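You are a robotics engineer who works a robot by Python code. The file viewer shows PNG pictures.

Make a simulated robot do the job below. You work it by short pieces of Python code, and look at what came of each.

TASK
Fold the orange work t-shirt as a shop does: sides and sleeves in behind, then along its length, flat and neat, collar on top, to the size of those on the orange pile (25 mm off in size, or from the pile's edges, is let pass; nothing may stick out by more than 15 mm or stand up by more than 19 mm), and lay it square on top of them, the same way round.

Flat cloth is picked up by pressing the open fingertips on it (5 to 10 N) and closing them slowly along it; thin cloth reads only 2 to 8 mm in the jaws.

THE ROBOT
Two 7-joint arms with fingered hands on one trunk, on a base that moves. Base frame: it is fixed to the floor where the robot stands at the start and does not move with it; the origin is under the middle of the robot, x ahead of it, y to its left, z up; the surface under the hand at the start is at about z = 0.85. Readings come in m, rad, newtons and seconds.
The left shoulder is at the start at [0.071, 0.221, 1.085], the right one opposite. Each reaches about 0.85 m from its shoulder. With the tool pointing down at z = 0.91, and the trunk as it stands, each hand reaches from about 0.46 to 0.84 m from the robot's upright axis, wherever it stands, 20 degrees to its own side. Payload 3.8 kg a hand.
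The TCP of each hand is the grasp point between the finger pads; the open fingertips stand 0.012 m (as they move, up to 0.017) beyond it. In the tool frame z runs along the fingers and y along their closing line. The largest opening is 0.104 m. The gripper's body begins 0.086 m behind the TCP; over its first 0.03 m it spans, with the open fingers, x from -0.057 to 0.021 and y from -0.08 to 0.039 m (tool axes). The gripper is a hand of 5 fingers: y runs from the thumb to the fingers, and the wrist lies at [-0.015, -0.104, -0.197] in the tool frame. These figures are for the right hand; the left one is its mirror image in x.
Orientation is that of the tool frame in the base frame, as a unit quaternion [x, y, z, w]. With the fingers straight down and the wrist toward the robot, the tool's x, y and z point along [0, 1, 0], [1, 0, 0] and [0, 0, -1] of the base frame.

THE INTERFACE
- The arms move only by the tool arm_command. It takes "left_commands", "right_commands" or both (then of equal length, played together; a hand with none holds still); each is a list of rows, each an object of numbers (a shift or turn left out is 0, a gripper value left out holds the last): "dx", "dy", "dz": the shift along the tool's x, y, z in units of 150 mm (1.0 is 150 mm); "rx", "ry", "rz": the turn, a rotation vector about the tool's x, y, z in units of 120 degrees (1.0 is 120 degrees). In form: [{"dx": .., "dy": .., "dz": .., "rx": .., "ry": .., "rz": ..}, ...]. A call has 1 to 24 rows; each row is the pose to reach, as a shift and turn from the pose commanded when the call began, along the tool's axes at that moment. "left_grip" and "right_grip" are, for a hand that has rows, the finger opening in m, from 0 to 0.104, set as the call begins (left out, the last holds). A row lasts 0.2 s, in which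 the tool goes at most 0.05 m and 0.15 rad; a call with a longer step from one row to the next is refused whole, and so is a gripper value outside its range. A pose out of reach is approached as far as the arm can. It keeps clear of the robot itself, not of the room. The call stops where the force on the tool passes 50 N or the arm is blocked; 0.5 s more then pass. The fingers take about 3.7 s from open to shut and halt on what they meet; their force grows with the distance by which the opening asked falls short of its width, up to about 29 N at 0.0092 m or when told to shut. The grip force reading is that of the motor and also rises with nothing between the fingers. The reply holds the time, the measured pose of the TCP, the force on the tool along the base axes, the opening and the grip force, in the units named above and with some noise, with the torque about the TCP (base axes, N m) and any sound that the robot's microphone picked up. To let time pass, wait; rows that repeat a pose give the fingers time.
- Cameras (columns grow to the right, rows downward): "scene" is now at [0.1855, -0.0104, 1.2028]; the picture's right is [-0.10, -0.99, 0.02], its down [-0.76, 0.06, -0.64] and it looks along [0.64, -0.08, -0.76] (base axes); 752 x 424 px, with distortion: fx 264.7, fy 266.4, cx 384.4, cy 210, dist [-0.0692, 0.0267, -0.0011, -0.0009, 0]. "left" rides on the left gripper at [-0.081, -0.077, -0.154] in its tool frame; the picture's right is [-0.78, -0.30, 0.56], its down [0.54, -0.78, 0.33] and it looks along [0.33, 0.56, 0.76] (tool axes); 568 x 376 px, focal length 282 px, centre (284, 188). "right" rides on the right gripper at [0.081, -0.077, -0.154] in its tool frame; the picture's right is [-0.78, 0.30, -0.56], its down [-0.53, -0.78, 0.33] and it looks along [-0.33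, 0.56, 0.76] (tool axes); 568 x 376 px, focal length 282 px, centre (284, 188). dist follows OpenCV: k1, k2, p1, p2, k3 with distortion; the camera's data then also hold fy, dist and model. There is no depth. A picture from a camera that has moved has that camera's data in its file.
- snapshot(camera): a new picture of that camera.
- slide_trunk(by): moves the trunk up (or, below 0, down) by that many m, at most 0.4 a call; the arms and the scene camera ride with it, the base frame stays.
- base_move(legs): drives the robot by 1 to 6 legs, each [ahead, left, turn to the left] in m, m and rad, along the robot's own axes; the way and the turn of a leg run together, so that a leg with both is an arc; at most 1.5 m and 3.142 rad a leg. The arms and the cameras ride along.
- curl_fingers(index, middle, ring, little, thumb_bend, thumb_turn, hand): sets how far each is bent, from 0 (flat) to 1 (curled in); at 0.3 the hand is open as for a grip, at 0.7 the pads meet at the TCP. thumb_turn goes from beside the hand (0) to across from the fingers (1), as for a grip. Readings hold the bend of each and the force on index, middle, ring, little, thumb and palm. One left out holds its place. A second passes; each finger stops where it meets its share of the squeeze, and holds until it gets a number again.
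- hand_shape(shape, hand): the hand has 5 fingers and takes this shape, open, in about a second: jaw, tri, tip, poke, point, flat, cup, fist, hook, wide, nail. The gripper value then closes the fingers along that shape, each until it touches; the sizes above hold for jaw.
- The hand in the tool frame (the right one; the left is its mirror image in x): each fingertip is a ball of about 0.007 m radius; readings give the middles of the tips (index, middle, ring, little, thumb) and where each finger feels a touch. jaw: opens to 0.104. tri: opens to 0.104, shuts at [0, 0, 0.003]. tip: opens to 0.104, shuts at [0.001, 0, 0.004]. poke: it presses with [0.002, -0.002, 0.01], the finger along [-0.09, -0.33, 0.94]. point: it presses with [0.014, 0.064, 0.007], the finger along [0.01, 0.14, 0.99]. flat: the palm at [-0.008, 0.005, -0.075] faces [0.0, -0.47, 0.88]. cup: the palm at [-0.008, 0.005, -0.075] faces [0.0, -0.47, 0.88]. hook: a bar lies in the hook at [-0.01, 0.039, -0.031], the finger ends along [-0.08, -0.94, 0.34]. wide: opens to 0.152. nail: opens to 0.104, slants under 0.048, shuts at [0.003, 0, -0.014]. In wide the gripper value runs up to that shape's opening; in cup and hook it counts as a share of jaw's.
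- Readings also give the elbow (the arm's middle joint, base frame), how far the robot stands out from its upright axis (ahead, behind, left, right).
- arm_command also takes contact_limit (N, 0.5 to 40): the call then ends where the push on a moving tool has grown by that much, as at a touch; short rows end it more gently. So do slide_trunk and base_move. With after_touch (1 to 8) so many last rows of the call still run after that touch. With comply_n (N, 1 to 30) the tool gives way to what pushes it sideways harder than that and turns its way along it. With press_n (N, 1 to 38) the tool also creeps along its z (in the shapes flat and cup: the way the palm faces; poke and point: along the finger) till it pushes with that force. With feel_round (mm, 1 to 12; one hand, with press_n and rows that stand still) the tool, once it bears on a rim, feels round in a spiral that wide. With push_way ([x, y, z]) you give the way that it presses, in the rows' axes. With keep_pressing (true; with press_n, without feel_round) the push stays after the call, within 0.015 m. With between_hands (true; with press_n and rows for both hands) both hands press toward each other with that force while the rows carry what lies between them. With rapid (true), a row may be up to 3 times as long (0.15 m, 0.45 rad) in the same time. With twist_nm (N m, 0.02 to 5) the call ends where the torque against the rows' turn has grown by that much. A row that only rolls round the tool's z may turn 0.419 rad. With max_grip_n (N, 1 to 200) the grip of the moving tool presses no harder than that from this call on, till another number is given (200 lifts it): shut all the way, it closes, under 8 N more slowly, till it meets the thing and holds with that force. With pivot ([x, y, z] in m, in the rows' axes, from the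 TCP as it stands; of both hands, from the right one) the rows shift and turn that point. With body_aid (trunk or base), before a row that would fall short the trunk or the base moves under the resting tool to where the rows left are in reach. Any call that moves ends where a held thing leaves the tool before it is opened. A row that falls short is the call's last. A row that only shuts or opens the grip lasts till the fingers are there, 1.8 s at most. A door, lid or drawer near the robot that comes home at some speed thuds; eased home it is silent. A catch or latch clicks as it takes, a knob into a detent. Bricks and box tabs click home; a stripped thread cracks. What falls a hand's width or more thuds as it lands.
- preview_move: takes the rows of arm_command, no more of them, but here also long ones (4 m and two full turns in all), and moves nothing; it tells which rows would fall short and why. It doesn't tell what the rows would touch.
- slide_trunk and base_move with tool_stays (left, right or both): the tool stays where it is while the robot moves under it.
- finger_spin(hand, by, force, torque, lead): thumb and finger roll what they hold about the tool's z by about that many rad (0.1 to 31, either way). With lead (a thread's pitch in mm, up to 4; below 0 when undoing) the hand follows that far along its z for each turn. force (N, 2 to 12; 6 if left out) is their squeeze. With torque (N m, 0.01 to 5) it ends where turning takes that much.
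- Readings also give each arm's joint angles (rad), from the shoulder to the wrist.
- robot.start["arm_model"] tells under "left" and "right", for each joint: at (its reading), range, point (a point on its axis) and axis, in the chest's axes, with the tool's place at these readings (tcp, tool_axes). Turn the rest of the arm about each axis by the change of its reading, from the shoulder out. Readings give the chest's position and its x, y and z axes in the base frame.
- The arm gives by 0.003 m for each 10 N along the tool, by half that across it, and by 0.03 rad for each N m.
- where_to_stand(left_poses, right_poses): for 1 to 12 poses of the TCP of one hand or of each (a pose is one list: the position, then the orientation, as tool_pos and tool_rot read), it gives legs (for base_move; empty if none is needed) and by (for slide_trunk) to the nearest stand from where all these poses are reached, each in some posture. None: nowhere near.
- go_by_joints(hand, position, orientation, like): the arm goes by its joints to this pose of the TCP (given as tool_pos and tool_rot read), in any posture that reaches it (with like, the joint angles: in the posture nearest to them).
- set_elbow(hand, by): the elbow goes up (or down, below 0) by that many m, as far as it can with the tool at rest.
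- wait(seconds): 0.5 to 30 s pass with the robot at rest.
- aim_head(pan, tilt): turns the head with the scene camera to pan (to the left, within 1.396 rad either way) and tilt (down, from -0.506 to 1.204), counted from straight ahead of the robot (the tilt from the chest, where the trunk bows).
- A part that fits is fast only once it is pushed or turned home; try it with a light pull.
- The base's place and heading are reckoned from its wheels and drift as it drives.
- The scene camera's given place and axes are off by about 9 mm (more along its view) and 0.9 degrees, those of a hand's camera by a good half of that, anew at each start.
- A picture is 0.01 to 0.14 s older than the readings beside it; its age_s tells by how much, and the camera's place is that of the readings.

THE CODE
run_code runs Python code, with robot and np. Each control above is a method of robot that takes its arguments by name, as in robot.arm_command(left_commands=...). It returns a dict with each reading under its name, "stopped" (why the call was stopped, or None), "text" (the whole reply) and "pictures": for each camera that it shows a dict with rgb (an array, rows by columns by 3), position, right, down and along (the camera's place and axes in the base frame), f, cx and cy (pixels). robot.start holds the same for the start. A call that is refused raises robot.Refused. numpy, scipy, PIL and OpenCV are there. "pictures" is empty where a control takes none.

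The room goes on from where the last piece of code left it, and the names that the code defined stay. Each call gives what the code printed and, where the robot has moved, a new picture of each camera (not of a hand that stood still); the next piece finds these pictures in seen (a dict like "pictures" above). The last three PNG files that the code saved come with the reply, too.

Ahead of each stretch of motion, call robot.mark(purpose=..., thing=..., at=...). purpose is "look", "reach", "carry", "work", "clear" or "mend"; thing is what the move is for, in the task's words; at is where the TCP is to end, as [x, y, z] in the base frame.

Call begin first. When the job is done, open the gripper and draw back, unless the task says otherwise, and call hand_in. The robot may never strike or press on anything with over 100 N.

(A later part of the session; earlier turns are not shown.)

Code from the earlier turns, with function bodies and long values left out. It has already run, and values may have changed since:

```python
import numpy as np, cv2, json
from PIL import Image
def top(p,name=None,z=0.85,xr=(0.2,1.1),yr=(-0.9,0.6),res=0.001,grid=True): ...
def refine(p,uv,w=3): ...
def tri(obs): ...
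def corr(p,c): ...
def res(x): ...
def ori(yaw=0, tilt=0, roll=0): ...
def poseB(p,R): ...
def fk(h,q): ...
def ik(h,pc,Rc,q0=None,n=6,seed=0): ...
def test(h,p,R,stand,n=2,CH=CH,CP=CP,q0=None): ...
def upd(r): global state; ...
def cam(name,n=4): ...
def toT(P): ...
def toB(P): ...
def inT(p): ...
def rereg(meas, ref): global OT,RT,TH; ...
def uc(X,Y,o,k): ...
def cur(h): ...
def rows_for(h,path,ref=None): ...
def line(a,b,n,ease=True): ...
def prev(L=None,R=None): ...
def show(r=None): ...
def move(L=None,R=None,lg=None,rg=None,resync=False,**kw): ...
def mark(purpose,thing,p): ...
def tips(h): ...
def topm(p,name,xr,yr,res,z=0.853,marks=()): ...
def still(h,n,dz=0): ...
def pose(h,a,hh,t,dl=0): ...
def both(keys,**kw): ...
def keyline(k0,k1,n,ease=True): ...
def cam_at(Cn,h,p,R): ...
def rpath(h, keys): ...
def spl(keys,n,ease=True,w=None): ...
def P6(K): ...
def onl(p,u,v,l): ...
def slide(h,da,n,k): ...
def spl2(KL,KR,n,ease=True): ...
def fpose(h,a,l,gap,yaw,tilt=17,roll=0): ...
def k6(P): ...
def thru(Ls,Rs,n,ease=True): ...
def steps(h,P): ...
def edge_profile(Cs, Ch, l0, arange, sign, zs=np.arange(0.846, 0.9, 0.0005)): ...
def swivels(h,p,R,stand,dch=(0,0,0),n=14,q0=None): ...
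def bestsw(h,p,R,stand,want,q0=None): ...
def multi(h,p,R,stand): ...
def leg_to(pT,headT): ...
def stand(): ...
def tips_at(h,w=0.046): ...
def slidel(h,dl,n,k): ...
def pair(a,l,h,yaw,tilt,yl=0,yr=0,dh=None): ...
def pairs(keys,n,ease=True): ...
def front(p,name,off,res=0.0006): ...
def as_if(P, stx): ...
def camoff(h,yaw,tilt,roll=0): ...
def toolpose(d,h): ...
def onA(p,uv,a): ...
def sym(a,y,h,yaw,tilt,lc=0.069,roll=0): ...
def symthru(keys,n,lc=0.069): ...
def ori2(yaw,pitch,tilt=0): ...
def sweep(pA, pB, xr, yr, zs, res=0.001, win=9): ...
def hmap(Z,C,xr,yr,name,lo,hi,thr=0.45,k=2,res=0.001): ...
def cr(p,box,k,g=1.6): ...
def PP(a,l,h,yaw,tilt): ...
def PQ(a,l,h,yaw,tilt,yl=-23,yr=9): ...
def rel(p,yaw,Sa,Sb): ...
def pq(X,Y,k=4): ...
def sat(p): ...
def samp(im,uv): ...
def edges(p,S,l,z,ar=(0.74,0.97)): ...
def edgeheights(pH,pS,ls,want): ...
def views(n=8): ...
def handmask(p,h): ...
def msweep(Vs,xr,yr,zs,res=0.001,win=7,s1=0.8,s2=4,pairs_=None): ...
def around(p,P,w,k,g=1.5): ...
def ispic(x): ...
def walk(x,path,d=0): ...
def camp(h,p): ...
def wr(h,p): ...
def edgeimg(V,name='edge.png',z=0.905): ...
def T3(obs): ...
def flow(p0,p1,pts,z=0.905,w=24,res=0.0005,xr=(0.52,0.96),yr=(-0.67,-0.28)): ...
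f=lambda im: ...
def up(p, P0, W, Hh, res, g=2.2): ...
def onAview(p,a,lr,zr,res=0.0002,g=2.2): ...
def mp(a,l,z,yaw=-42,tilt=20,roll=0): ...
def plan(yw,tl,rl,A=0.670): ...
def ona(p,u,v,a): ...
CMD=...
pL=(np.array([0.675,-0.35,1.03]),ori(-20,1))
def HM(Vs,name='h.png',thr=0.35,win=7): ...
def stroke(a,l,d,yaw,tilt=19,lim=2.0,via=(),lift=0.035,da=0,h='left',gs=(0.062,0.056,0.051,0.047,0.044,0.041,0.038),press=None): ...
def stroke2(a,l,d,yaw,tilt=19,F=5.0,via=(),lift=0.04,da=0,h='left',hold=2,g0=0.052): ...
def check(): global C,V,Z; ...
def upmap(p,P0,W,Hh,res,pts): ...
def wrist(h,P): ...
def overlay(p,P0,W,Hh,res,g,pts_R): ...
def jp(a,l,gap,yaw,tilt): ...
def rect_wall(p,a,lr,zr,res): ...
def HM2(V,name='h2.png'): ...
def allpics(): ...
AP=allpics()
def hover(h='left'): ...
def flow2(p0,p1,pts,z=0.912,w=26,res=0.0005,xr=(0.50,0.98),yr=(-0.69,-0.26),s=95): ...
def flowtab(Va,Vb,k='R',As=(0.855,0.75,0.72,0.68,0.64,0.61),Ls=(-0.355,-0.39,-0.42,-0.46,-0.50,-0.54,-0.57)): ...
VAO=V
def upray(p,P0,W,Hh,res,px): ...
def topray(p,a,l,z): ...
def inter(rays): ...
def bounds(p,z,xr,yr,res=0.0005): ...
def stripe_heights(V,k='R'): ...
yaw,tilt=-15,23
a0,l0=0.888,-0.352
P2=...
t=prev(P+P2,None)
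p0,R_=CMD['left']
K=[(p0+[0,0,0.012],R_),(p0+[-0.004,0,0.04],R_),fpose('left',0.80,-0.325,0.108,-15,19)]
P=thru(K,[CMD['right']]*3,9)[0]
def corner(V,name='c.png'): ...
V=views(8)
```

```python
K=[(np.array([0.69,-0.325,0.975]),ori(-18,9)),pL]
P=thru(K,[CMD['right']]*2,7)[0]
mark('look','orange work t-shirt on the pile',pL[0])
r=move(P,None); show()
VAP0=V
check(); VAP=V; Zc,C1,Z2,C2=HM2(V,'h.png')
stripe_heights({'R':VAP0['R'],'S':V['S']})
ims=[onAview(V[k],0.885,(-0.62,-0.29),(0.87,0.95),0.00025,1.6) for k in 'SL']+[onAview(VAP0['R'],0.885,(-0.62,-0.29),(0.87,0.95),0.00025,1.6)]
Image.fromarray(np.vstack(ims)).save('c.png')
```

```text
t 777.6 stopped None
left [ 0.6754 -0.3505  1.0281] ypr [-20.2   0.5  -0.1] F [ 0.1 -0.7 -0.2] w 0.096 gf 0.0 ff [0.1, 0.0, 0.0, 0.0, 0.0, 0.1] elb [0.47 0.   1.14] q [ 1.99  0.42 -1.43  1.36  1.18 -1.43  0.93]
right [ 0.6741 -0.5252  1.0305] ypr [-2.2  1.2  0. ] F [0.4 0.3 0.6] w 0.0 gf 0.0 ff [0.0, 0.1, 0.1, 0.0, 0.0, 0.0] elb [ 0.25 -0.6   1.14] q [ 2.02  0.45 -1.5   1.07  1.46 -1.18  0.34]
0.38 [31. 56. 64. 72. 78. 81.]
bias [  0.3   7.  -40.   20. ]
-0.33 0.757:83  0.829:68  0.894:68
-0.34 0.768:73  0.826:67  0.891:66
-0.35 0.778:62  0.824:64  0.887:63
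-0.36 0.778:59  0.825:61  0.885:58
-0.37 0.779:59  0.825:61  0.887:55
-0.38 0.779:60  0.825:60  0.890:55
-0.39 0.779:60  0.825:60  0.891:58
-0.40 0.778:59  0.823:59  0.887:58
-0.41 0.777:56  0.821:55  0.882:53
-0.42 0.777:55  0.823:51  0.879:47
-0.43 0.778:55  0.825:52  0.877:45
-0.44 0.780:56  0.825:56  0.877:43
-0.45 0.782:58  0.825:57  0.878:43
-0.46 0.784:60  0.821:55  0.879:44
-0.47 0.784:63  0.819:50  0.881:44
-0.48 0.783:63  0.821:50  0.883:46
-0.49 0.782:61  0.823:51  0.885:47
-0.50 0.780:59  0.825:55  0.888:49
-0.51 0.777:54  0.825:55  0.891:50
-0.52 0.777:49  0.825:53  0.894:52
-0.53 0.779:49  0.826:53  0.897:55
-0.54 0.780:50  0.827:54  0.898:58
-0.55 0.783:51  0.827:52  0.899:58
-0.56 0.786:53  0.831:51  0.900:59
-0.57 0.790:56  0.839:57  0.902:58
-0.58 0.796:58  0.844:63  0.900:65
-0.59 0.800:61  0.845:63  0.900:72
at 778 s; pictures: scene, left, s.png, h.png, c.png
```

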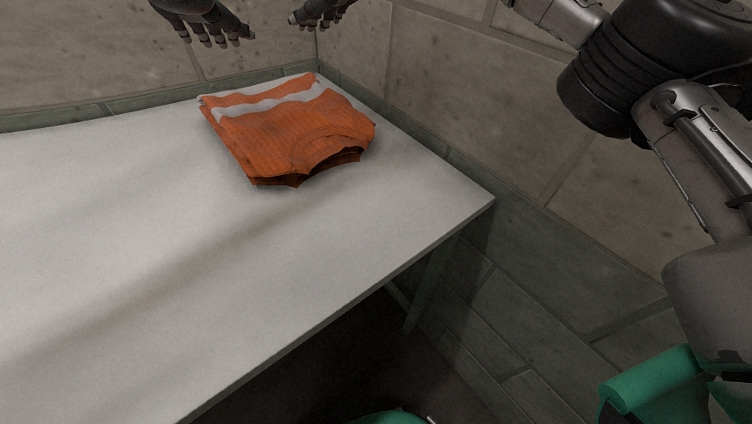

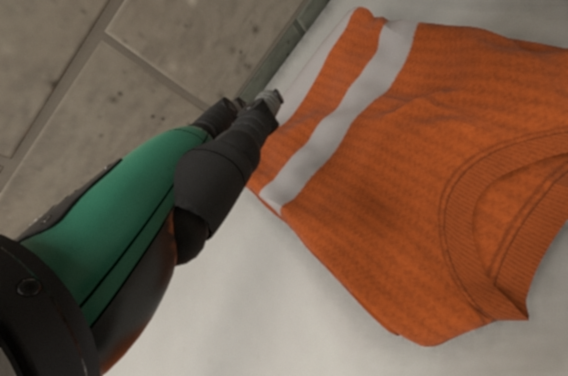

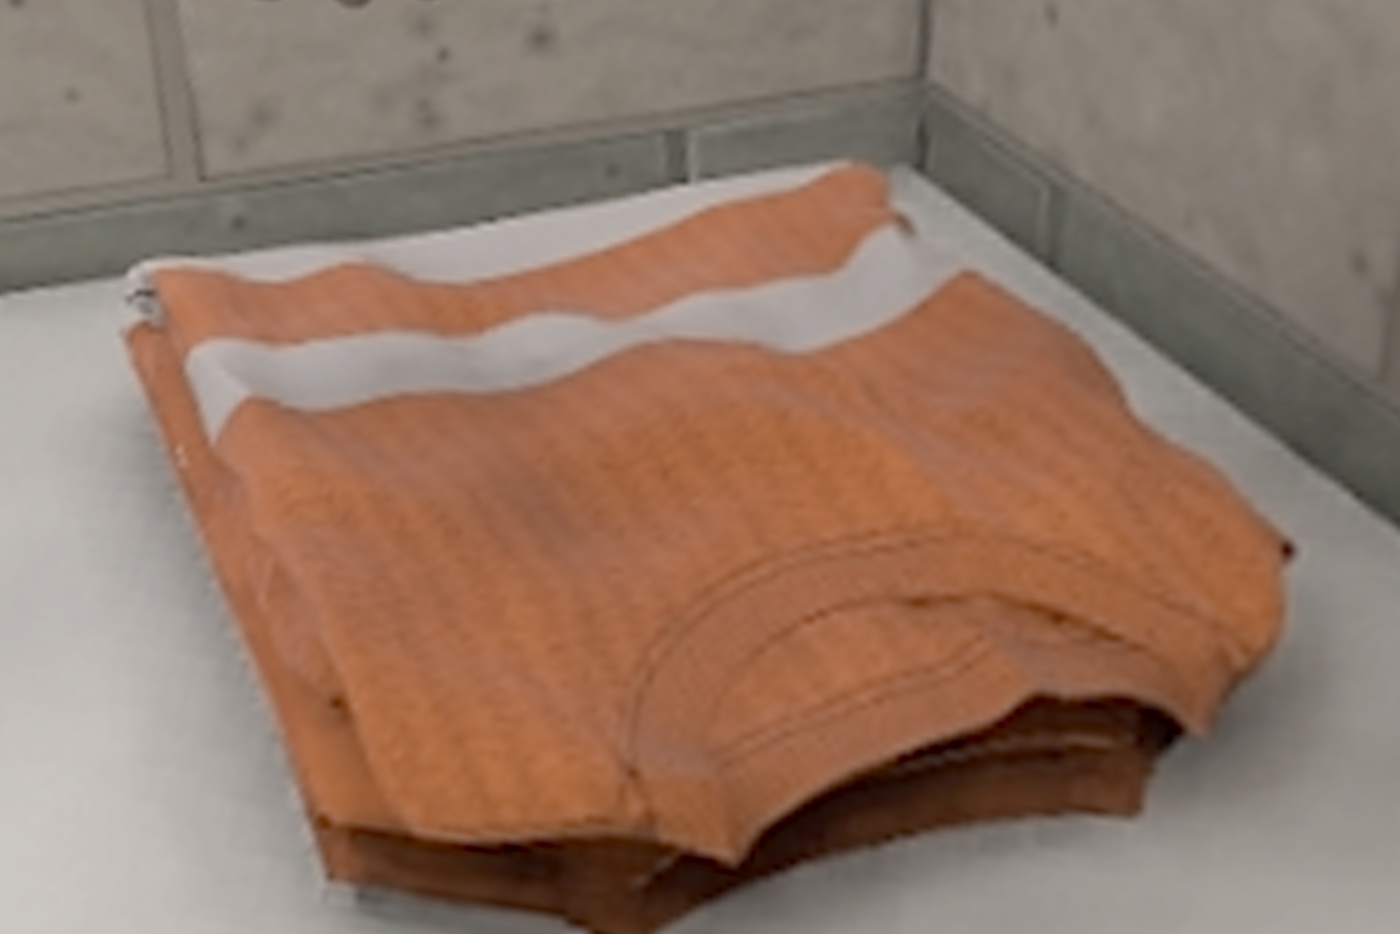

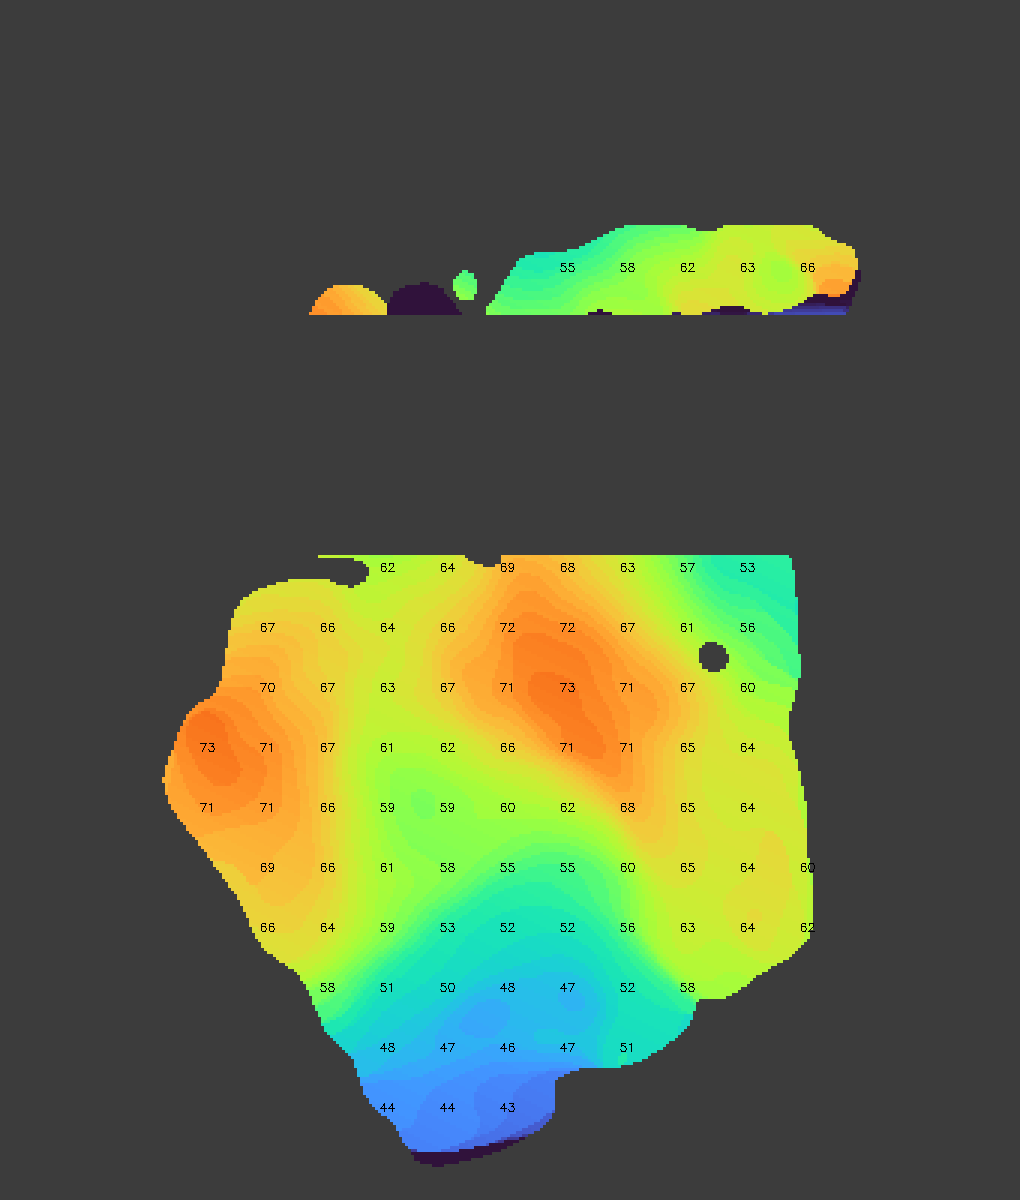

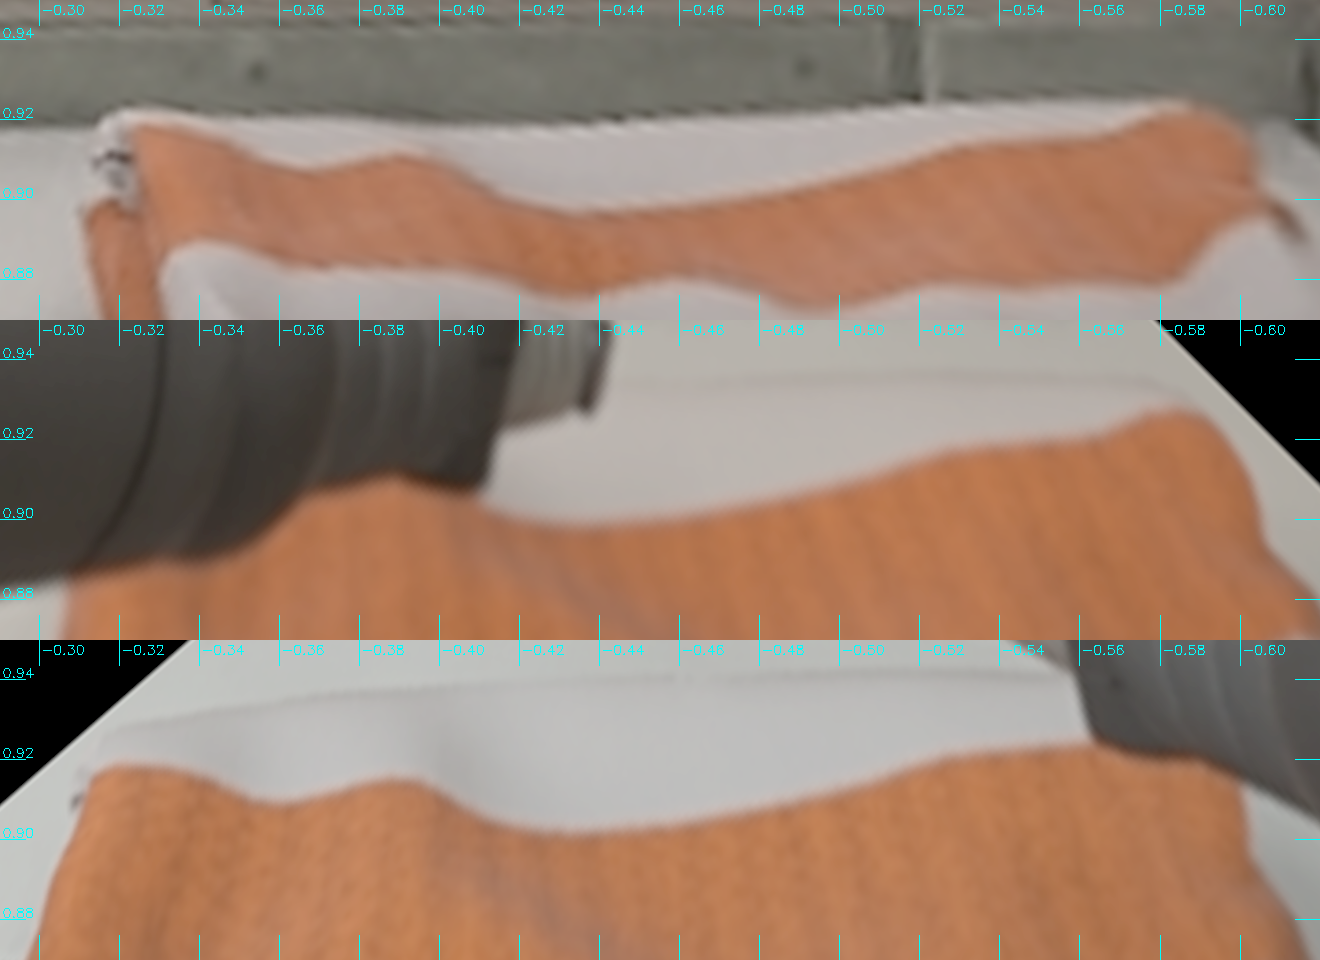

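```python
names=["PD.V['S']","PD.V['L']","PD.V['R']","PD.seen['scene']","PD.seen['right']","PD.seen['left']","C_pile2","C_peel","C_spread","PD.W2[0]['S']"]
D=dict(AP)
for n_ in names: print(n_,D[n_]['position'].round(3),D[n_]['along'].round(2))
ims=[]
for n_ in ("PD.V['R']","PD.V['L']","PD.V['S']"):
    ims.append((255*(top(D[n_],None,0.885,(0.52,1.12),(-0.78,-0.26),0.001)/255.)**(1/1.3)).astype('u1'))
ims2=[(255*(top(p_,None,0.885,(0.52,1.12),(-0.78,-0.26),0.001)/255.)**(1/1.3)).astype('u1') for p_ in (VAP0['R'],VAP['L'],VAP['S'])]
Image.fromarray(np.vstack([np.hstack(ims),np.hstack(ims2)])).save('c.png')
```

```text
PD.V['S'] [ 0.171 -0.239  1.201] [ 0.54 -0.41 -0.74]
PD.V['L'] [ 0.459 -0.37   1.175] [ 0.65  0.13 -0.75]
PD.V['R'] [ 0.522 -0.448  1.182] [ 0.58 -0.31 -0.75]
PD.seen['scene'] [ 0.077 -0.284  1.199] [ 0.37 -0.56 -0.74]
PD.seen['right'] [ 0.328 -0.598  1.18 ] [ 0.43 -0.5  -0.75]
PD.seen['left'] [ 0.297 -0.509  1.179] [ 0.65 -0.12 -0.75]
C_pile2 [ 0.188 -0.173  1.212] [ 0.71  0.16 -0.68]
C_peel [ 0.28  -0.082  1.199] [ 0.6  -0.05 -0.8 ]
C_spread [0.28  0.077 1.187] [ 0.48 -0.01 -0.88]
PD.W2[0]['S'] [ 0.283 -0.266  1.203] [ 0.54 -0.41 -0.74]
at 778 s; pictures: c.png
```

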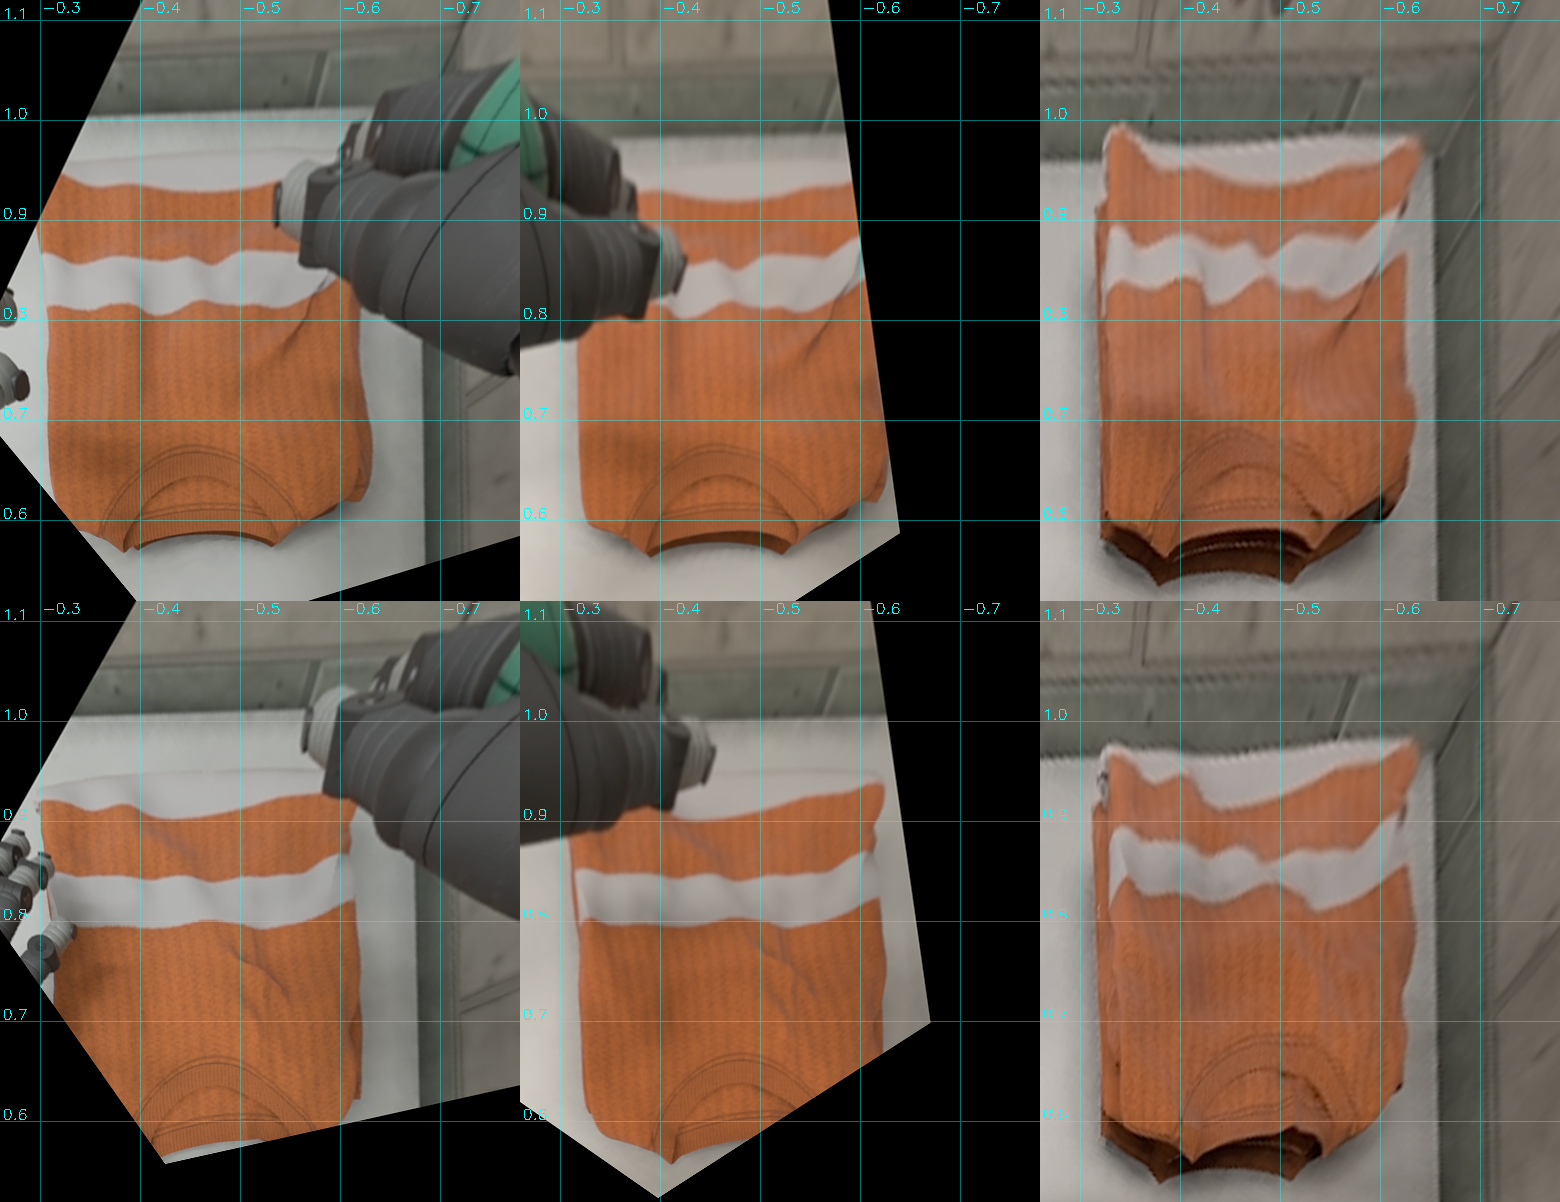

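```python
ims=[]
for n_ in ('C_pile2','C_peel','C_spread','C_flat','c1','C_strip'):
    p_=D[n_]; im=(255*(top(p_,None,0.884,(0.52,1.06),(-0.72,-0.26),0.0008)/255.)**(1/1.3)).astype('u1'); cv2.putText(im,n_+str(p_['position'].round(2)),(40,40),0,0.6,(255,255,0),2); ims.append(im)
Image.fromarray(np.vstack([np.hstack(ims[:3]),np.hstack(ims[3:])])).save('c.png')
```

```text
at 778 s; pictures: c.png
```

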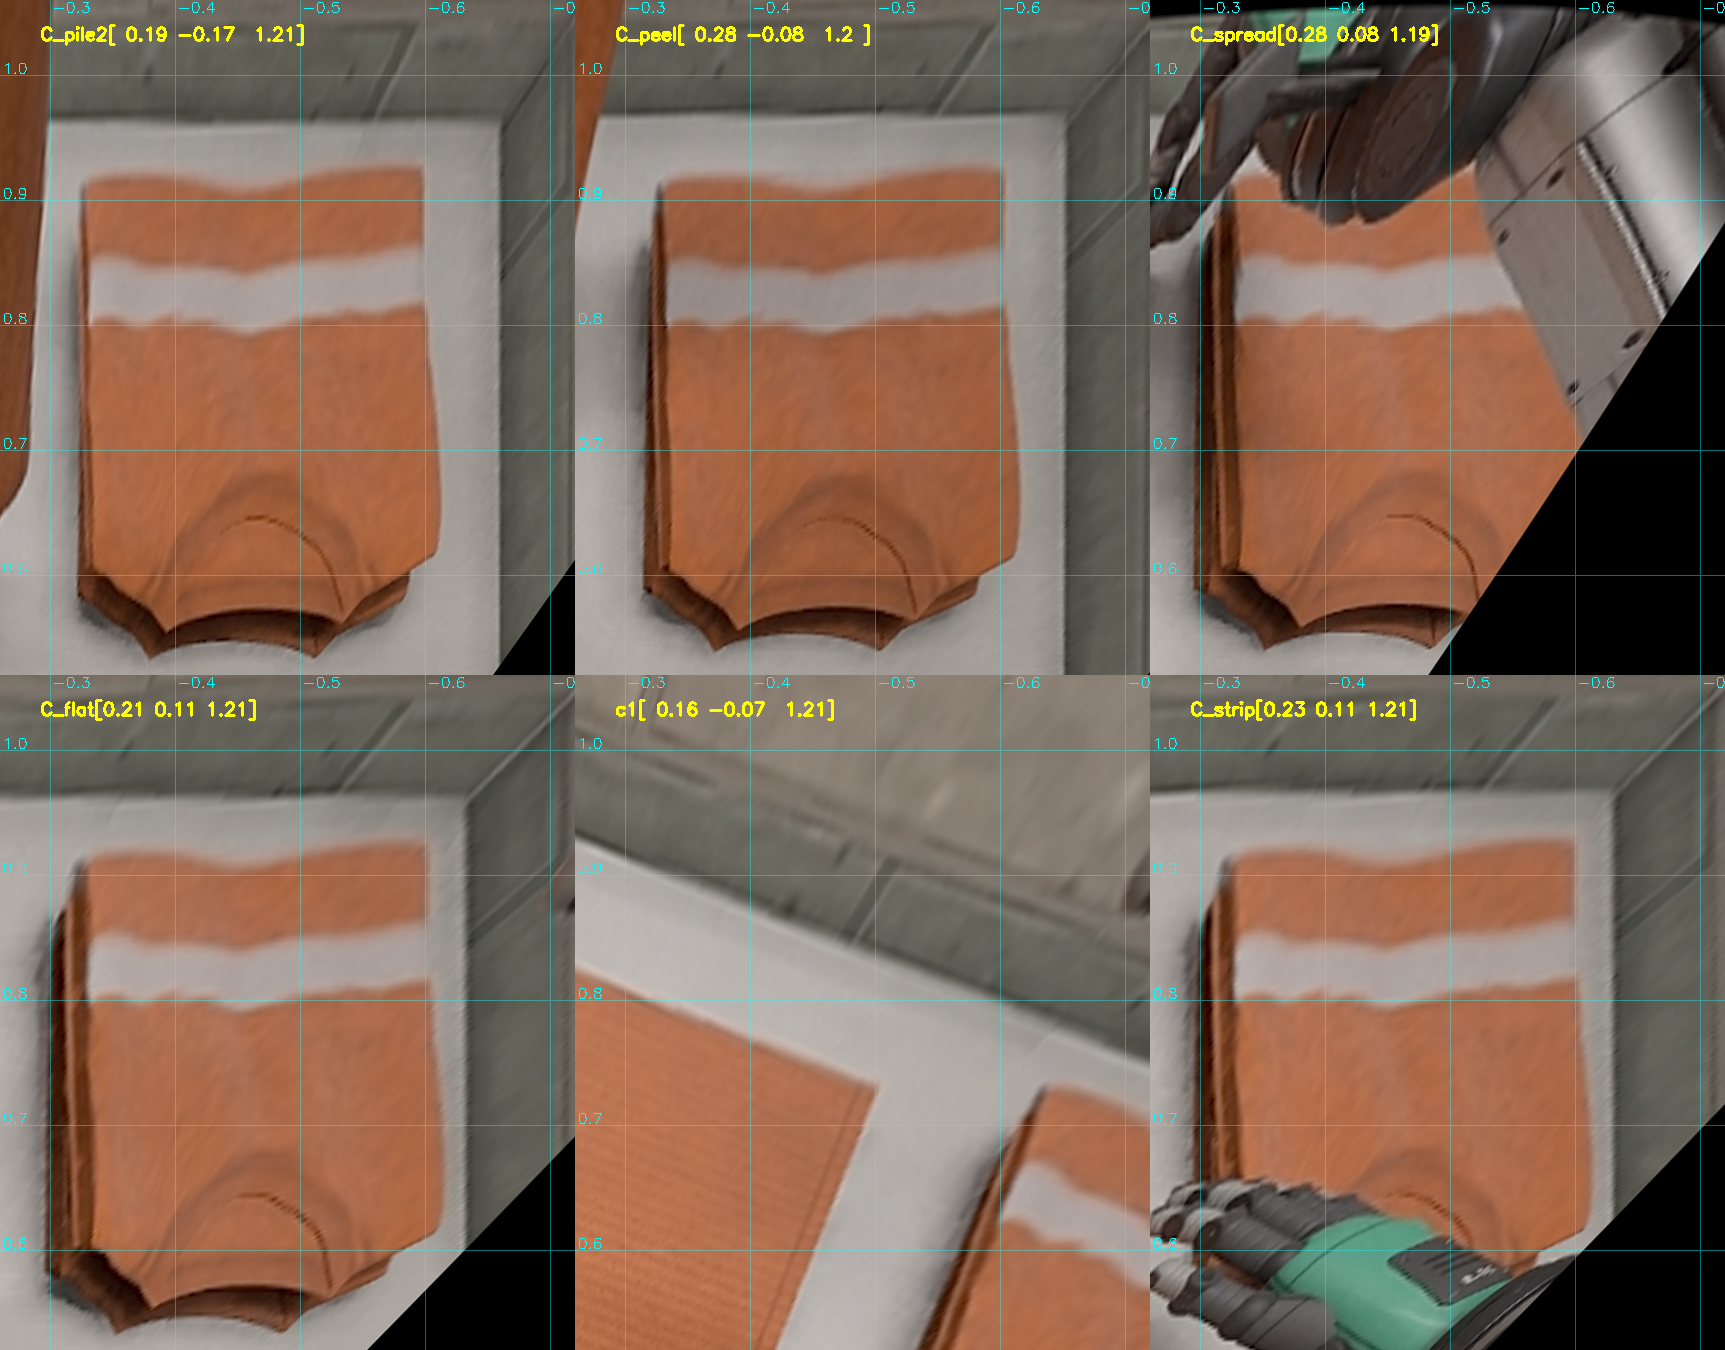

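```python
xr2=(0.58,0.90); yr2=(-0.52,-0.30)
Z3,C3,_=msweep([(VAP0['L'],'L'),(VAP['L'],'L')],xr2,yr2,np.arange(0.88,0.945,0.001),win=5,s1=1.0,s2=5)
hmap(Z3,C3,xr2,yr2,'h.png',0.885,0.935,thr=0.35,k=4);
Image.fromarray(up(VAP0['L'],(0.74,-0.38,0.915),0.22,0.16,0.0002,1.5)).save('l.png')
```

```text
at 778 s; pictures: h.png, l.png
```

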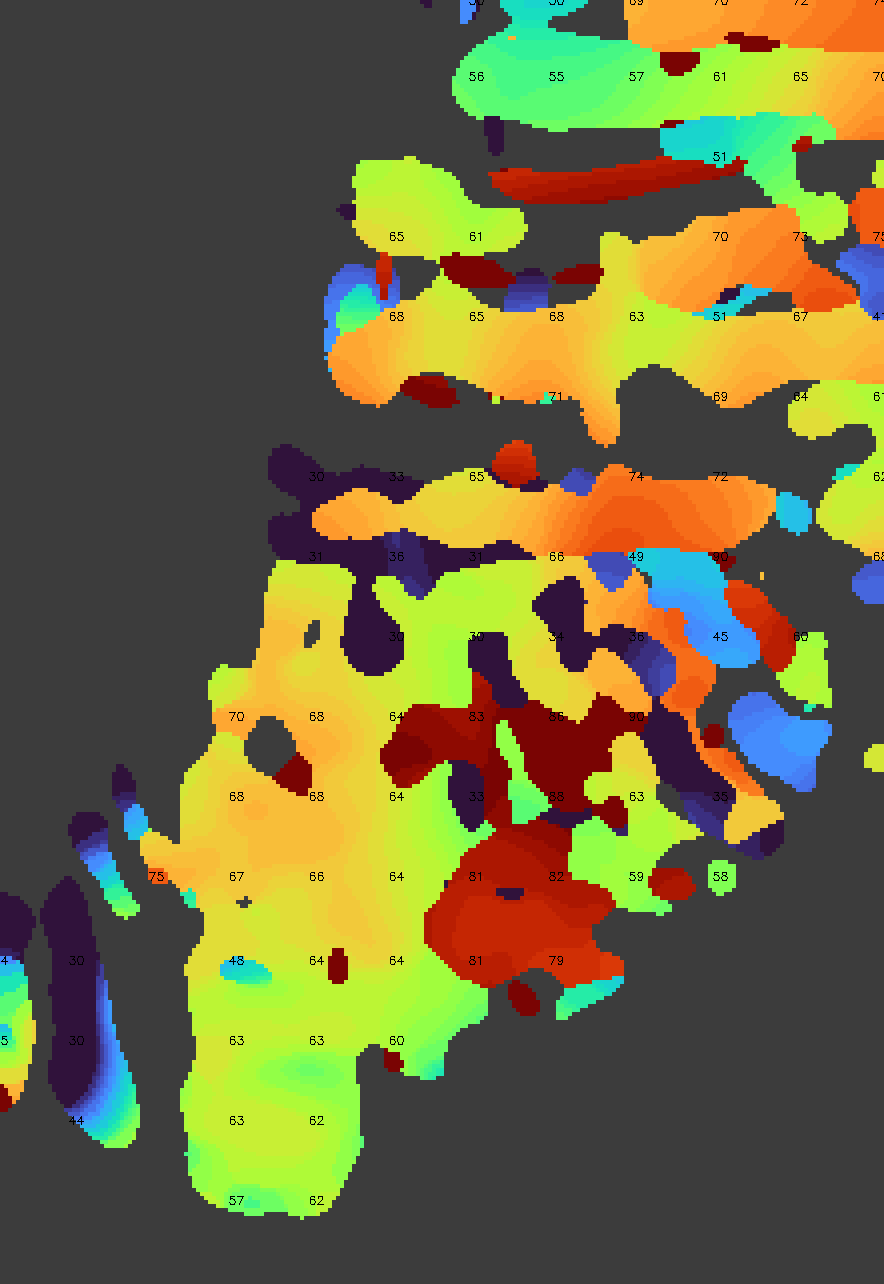

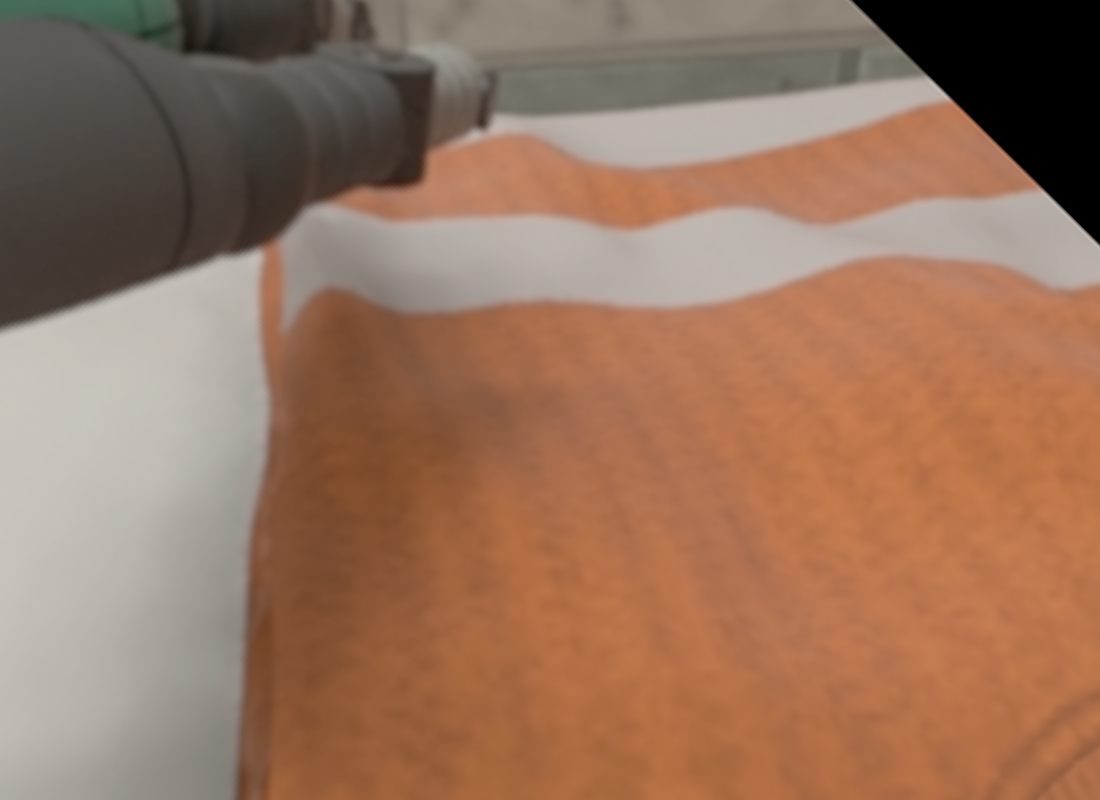

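```python
ims=[]
for p_ in (VAP['S'],VAP0['L'],VAP['L'],VAP['R']):
    ims.append(onAview(p_,0.77,(-0.39,-0.31),(0.885,0.96),0.0002,1.5))
a_=np.hstack(ims); ims=[]
for p_ in (VAP['S'],VAP0['L'],VAP['L'],VAP['R']):
    ims.append(onAview(p_,0.78,(-0.51,-0.43),(0.885,0.96),0.0002,1.5))
b_=np.hstack(ims); w_=min(a_.shape[1],b_.shape[1])
Image.fromarray(np.vstack([a_[:,:w_],b_[:,:w_]])).save('c.png')
```

```text
at 778 s; pictures: c.png
```

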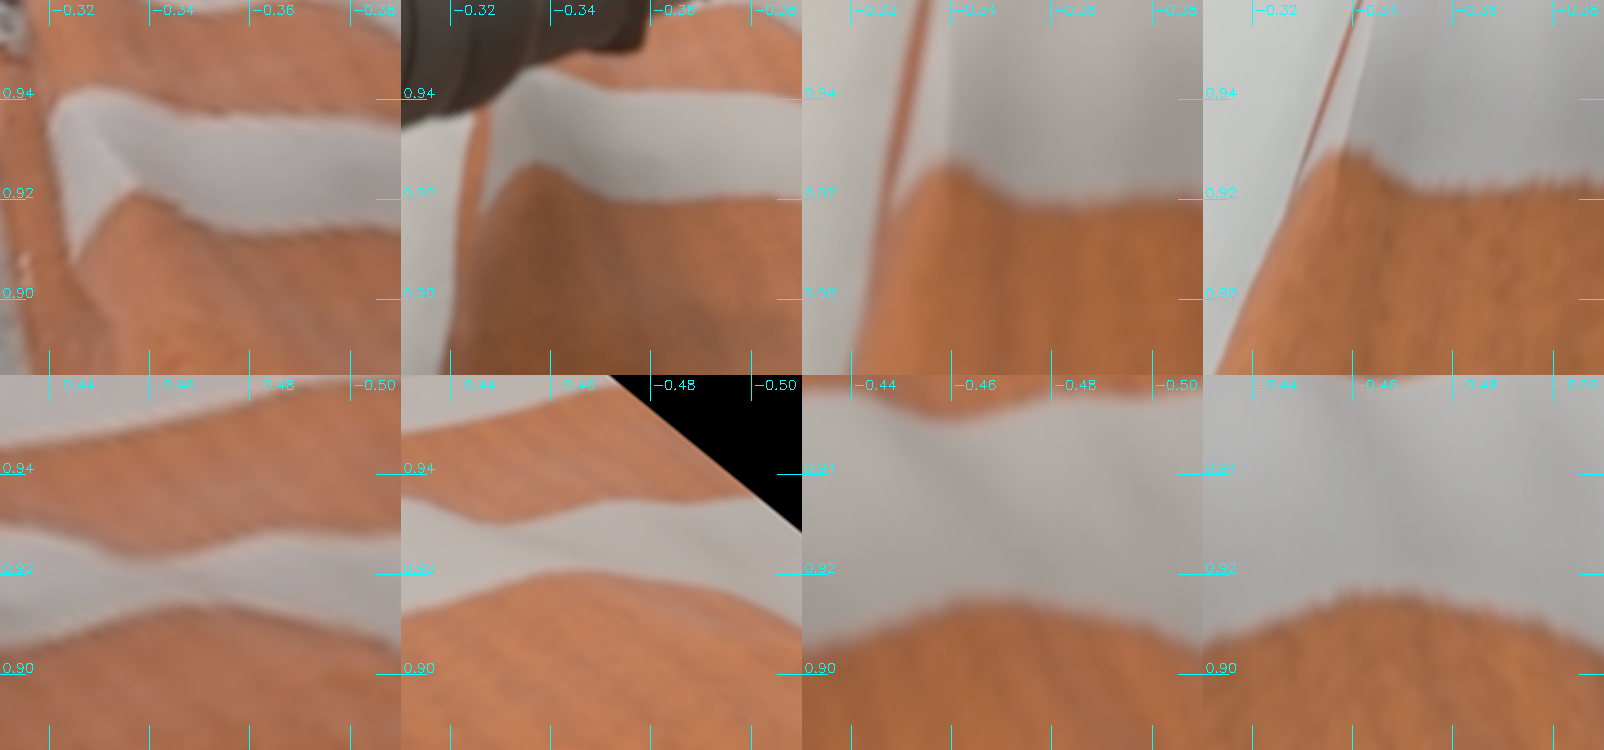

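```python
st=stand(); print(st)
mark('clear','orange work t-shirt',CMD['left'][0]+[-0.135,0.05,0])
r=upd(robot.base_move(legs=[[-0.145,0.0,0.0]])); print(r['stopped'])
CMD={h:cur(h) for h in('left','right')}
upd(robot.hand_shape(shape='jaw',hand='left')); upd(robot.hand_shape(shape='jaw',hand='right'))
show(); print(stand(),tips('left').round(3),tips('right').round(3))
V=views(12); VAQ=V
Image.fromarray(up(V['S'],(0.71,-0.46,0.905),0.42,0.28,0.0003,1.5)).save('s.png')
ims=[(255*(top(V[k],None,0.905,(0.52,0.98),(-0.66,-0.27),0.0005)/255.)**(1/1.3)).astype('u1') for k in 'LR']
Image.fromarray(np.hstack(ims)).save('t.png')
```

```text
(0.04241024811741618, -0.17532394438388743, -20.102324521629864)
None
t 781.3 stopped None
left [ 0.5387 -0.2985  1.0279] ypr [-20.1   0.7  -0.2] F [-0.2 -0.8 -0.4] w 0.1029 gf 0.0 ff [0.1, 0.0, 0.1, 0.0, 0.1, 0.0] elb [0.34 0.05 1.14] q [ 1.99  0.43 -1.43  1.36  1.17 -1.43  0.94]
right [ 0.5373 -0.4733  1.0304] ypr [-2.1  1.2  0. ] F [0.3 0.1 0.8] w 0.0999 gf 0.1 ff [0.0, 0.1, 0.0, 0.1, 0.0, 0.0] elb [ 0.12 -0.55  1.14] q [ 2.02  0.45 -1.5   1.07  1.46 -1.18  0.34]
(-0.09686336891101024, -0.1266340111346087, -19.930437183090618) [[ 0.59  -0.324  1.026]
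 [ 0.598 -0.309  1.024]
 [ 0.605 -0.294  1.029]
 [ 0.607 -0.277  1.047]
 [ 0.482 -0.278  1.025]] [[ 0.598 -0.469  1.03 ]
 [ 0.598 -0.487  1.027]
 [ 0.599 -0.503  1.032]
 [ 0.597 -0.521  1.054]
 [ 0.484 -0.464  1.026]]
at 781 s; pictures: scene, right, left, s.png, t.png
```

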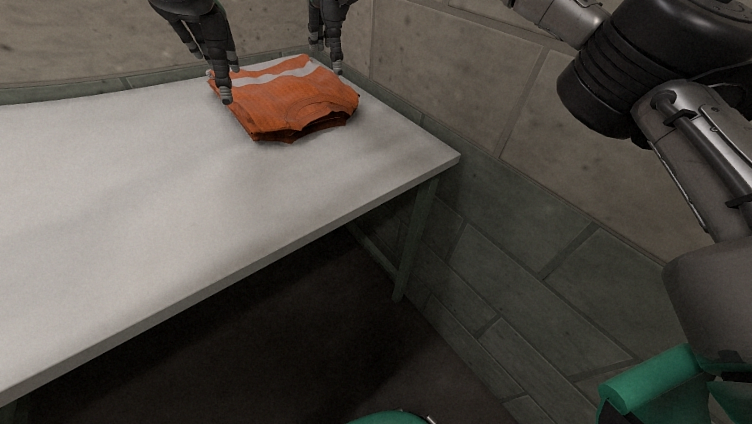

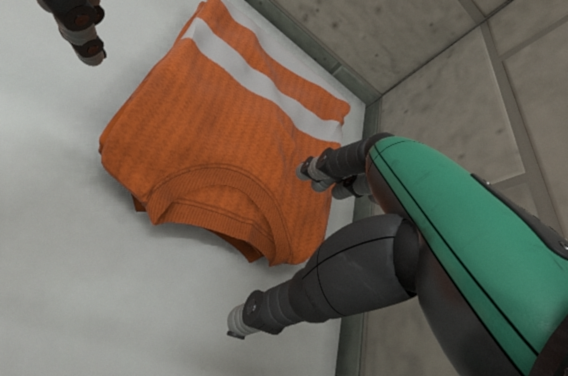

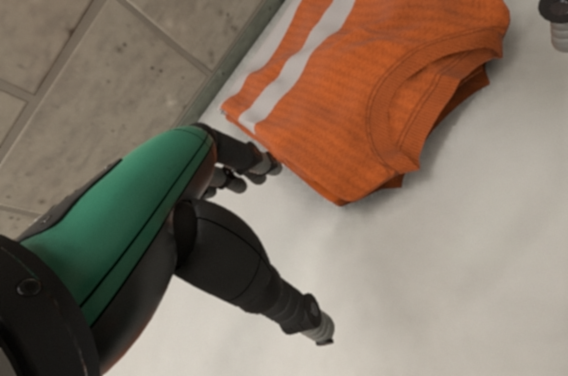

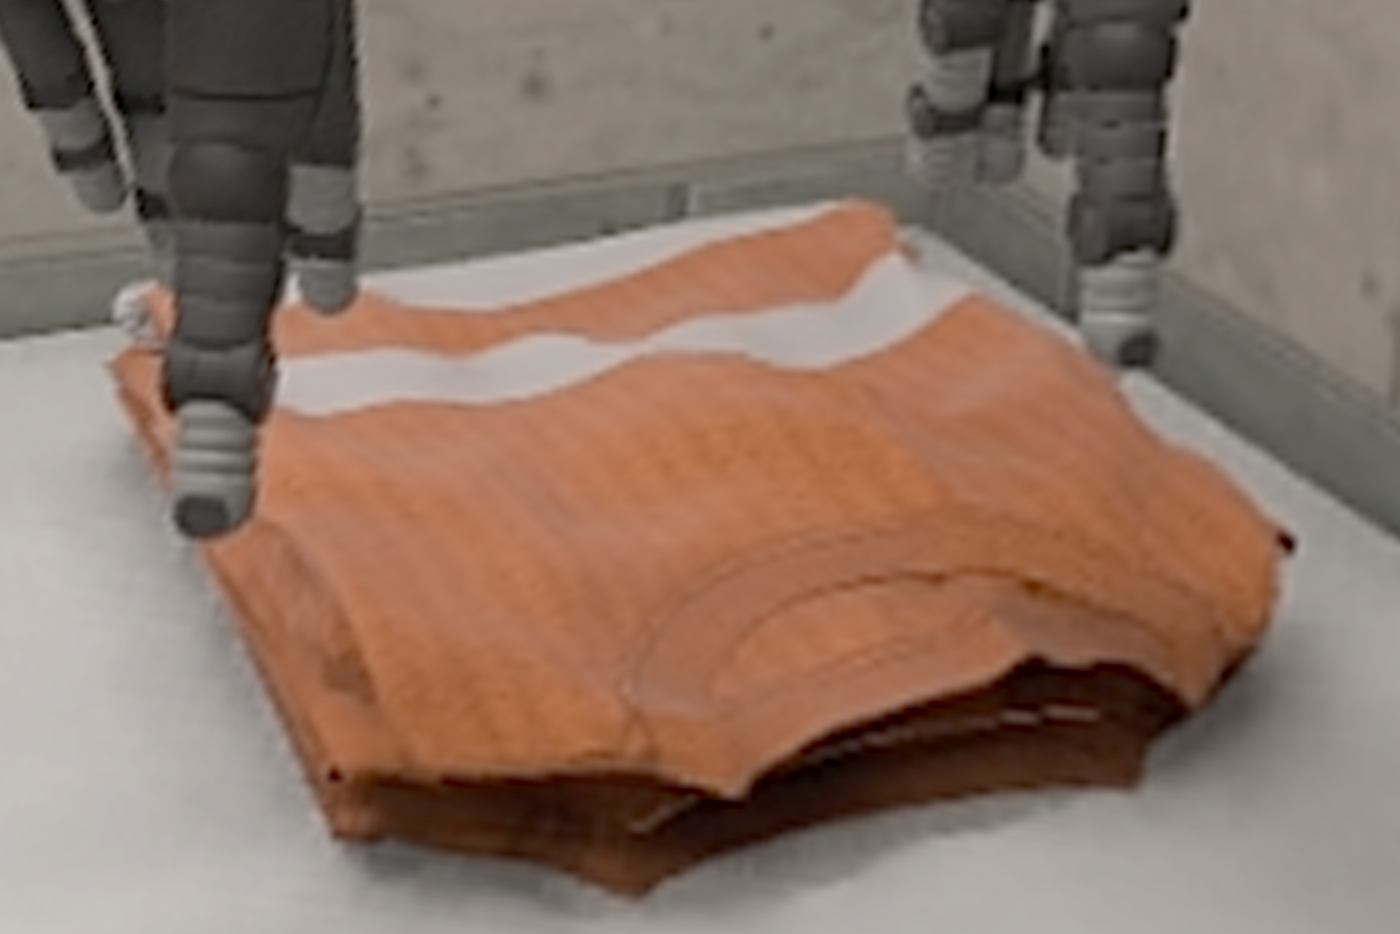

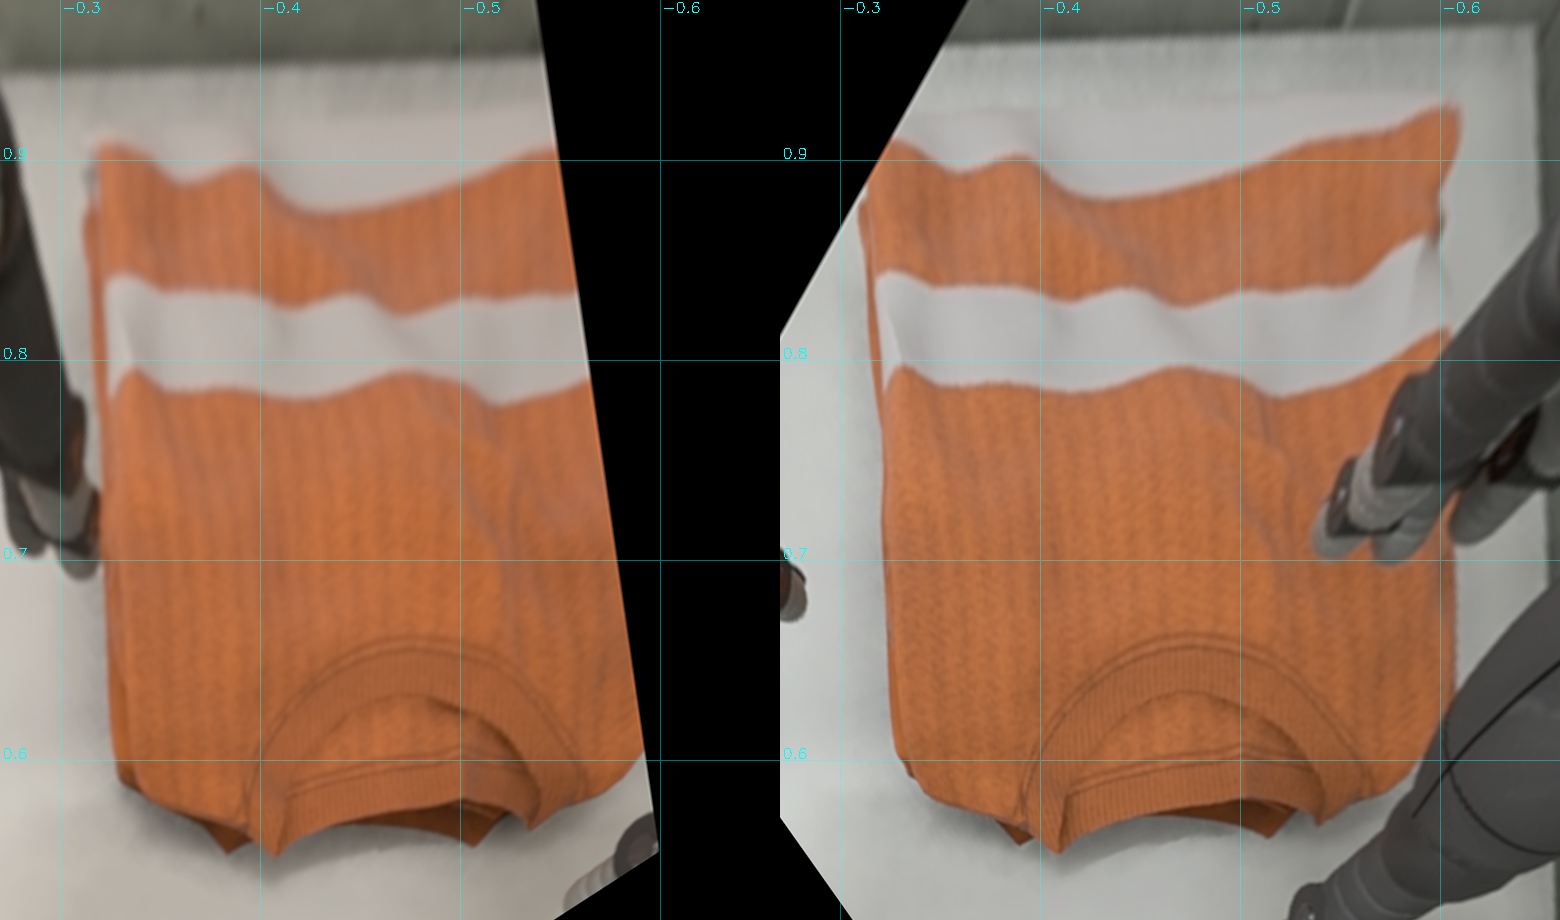

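```python
upd(robot.wait(seconds=4))
V=views(12)
flowtab(VAQ,V,'R',As=(0.87,0.82,0.78,0.70,0.62),Ls=(-0.345,-0.40,-0.46,-0.52))
ims=[onAview(p_,0.885,(-0.62,-0.29),(0.87,0.95),0.00025,1.6) for p_ in (VAQ['L'],V['L'],V['R'])]
Image.fromarray(np.vstack(ims)).save('c.png')
```

```text
-0.345        -0.400        -0.460        -0.520
0.870   0,   0(1.0)    0,   0(1.0)    0,   0(1.0)    0,   0(0.9)
0.820   0,   0(1.0)    0,   0(1.0)    0,   0(1.0)    0,   0(1.0)
0.780   0,   0(1.0)    0,   0(1.0)    0,   0(1.0)    0,   0(1.0)
0.700   0,   0(1.0)    0,   0(1.0)    0,   0(1.0)    0,   0(0.9)
0.620   0,   0(1.0)    0,   0(1.0)    0,   0(1.0)    0,   0(1.0)
at 785 s; pictures: scene, right, c.png
```

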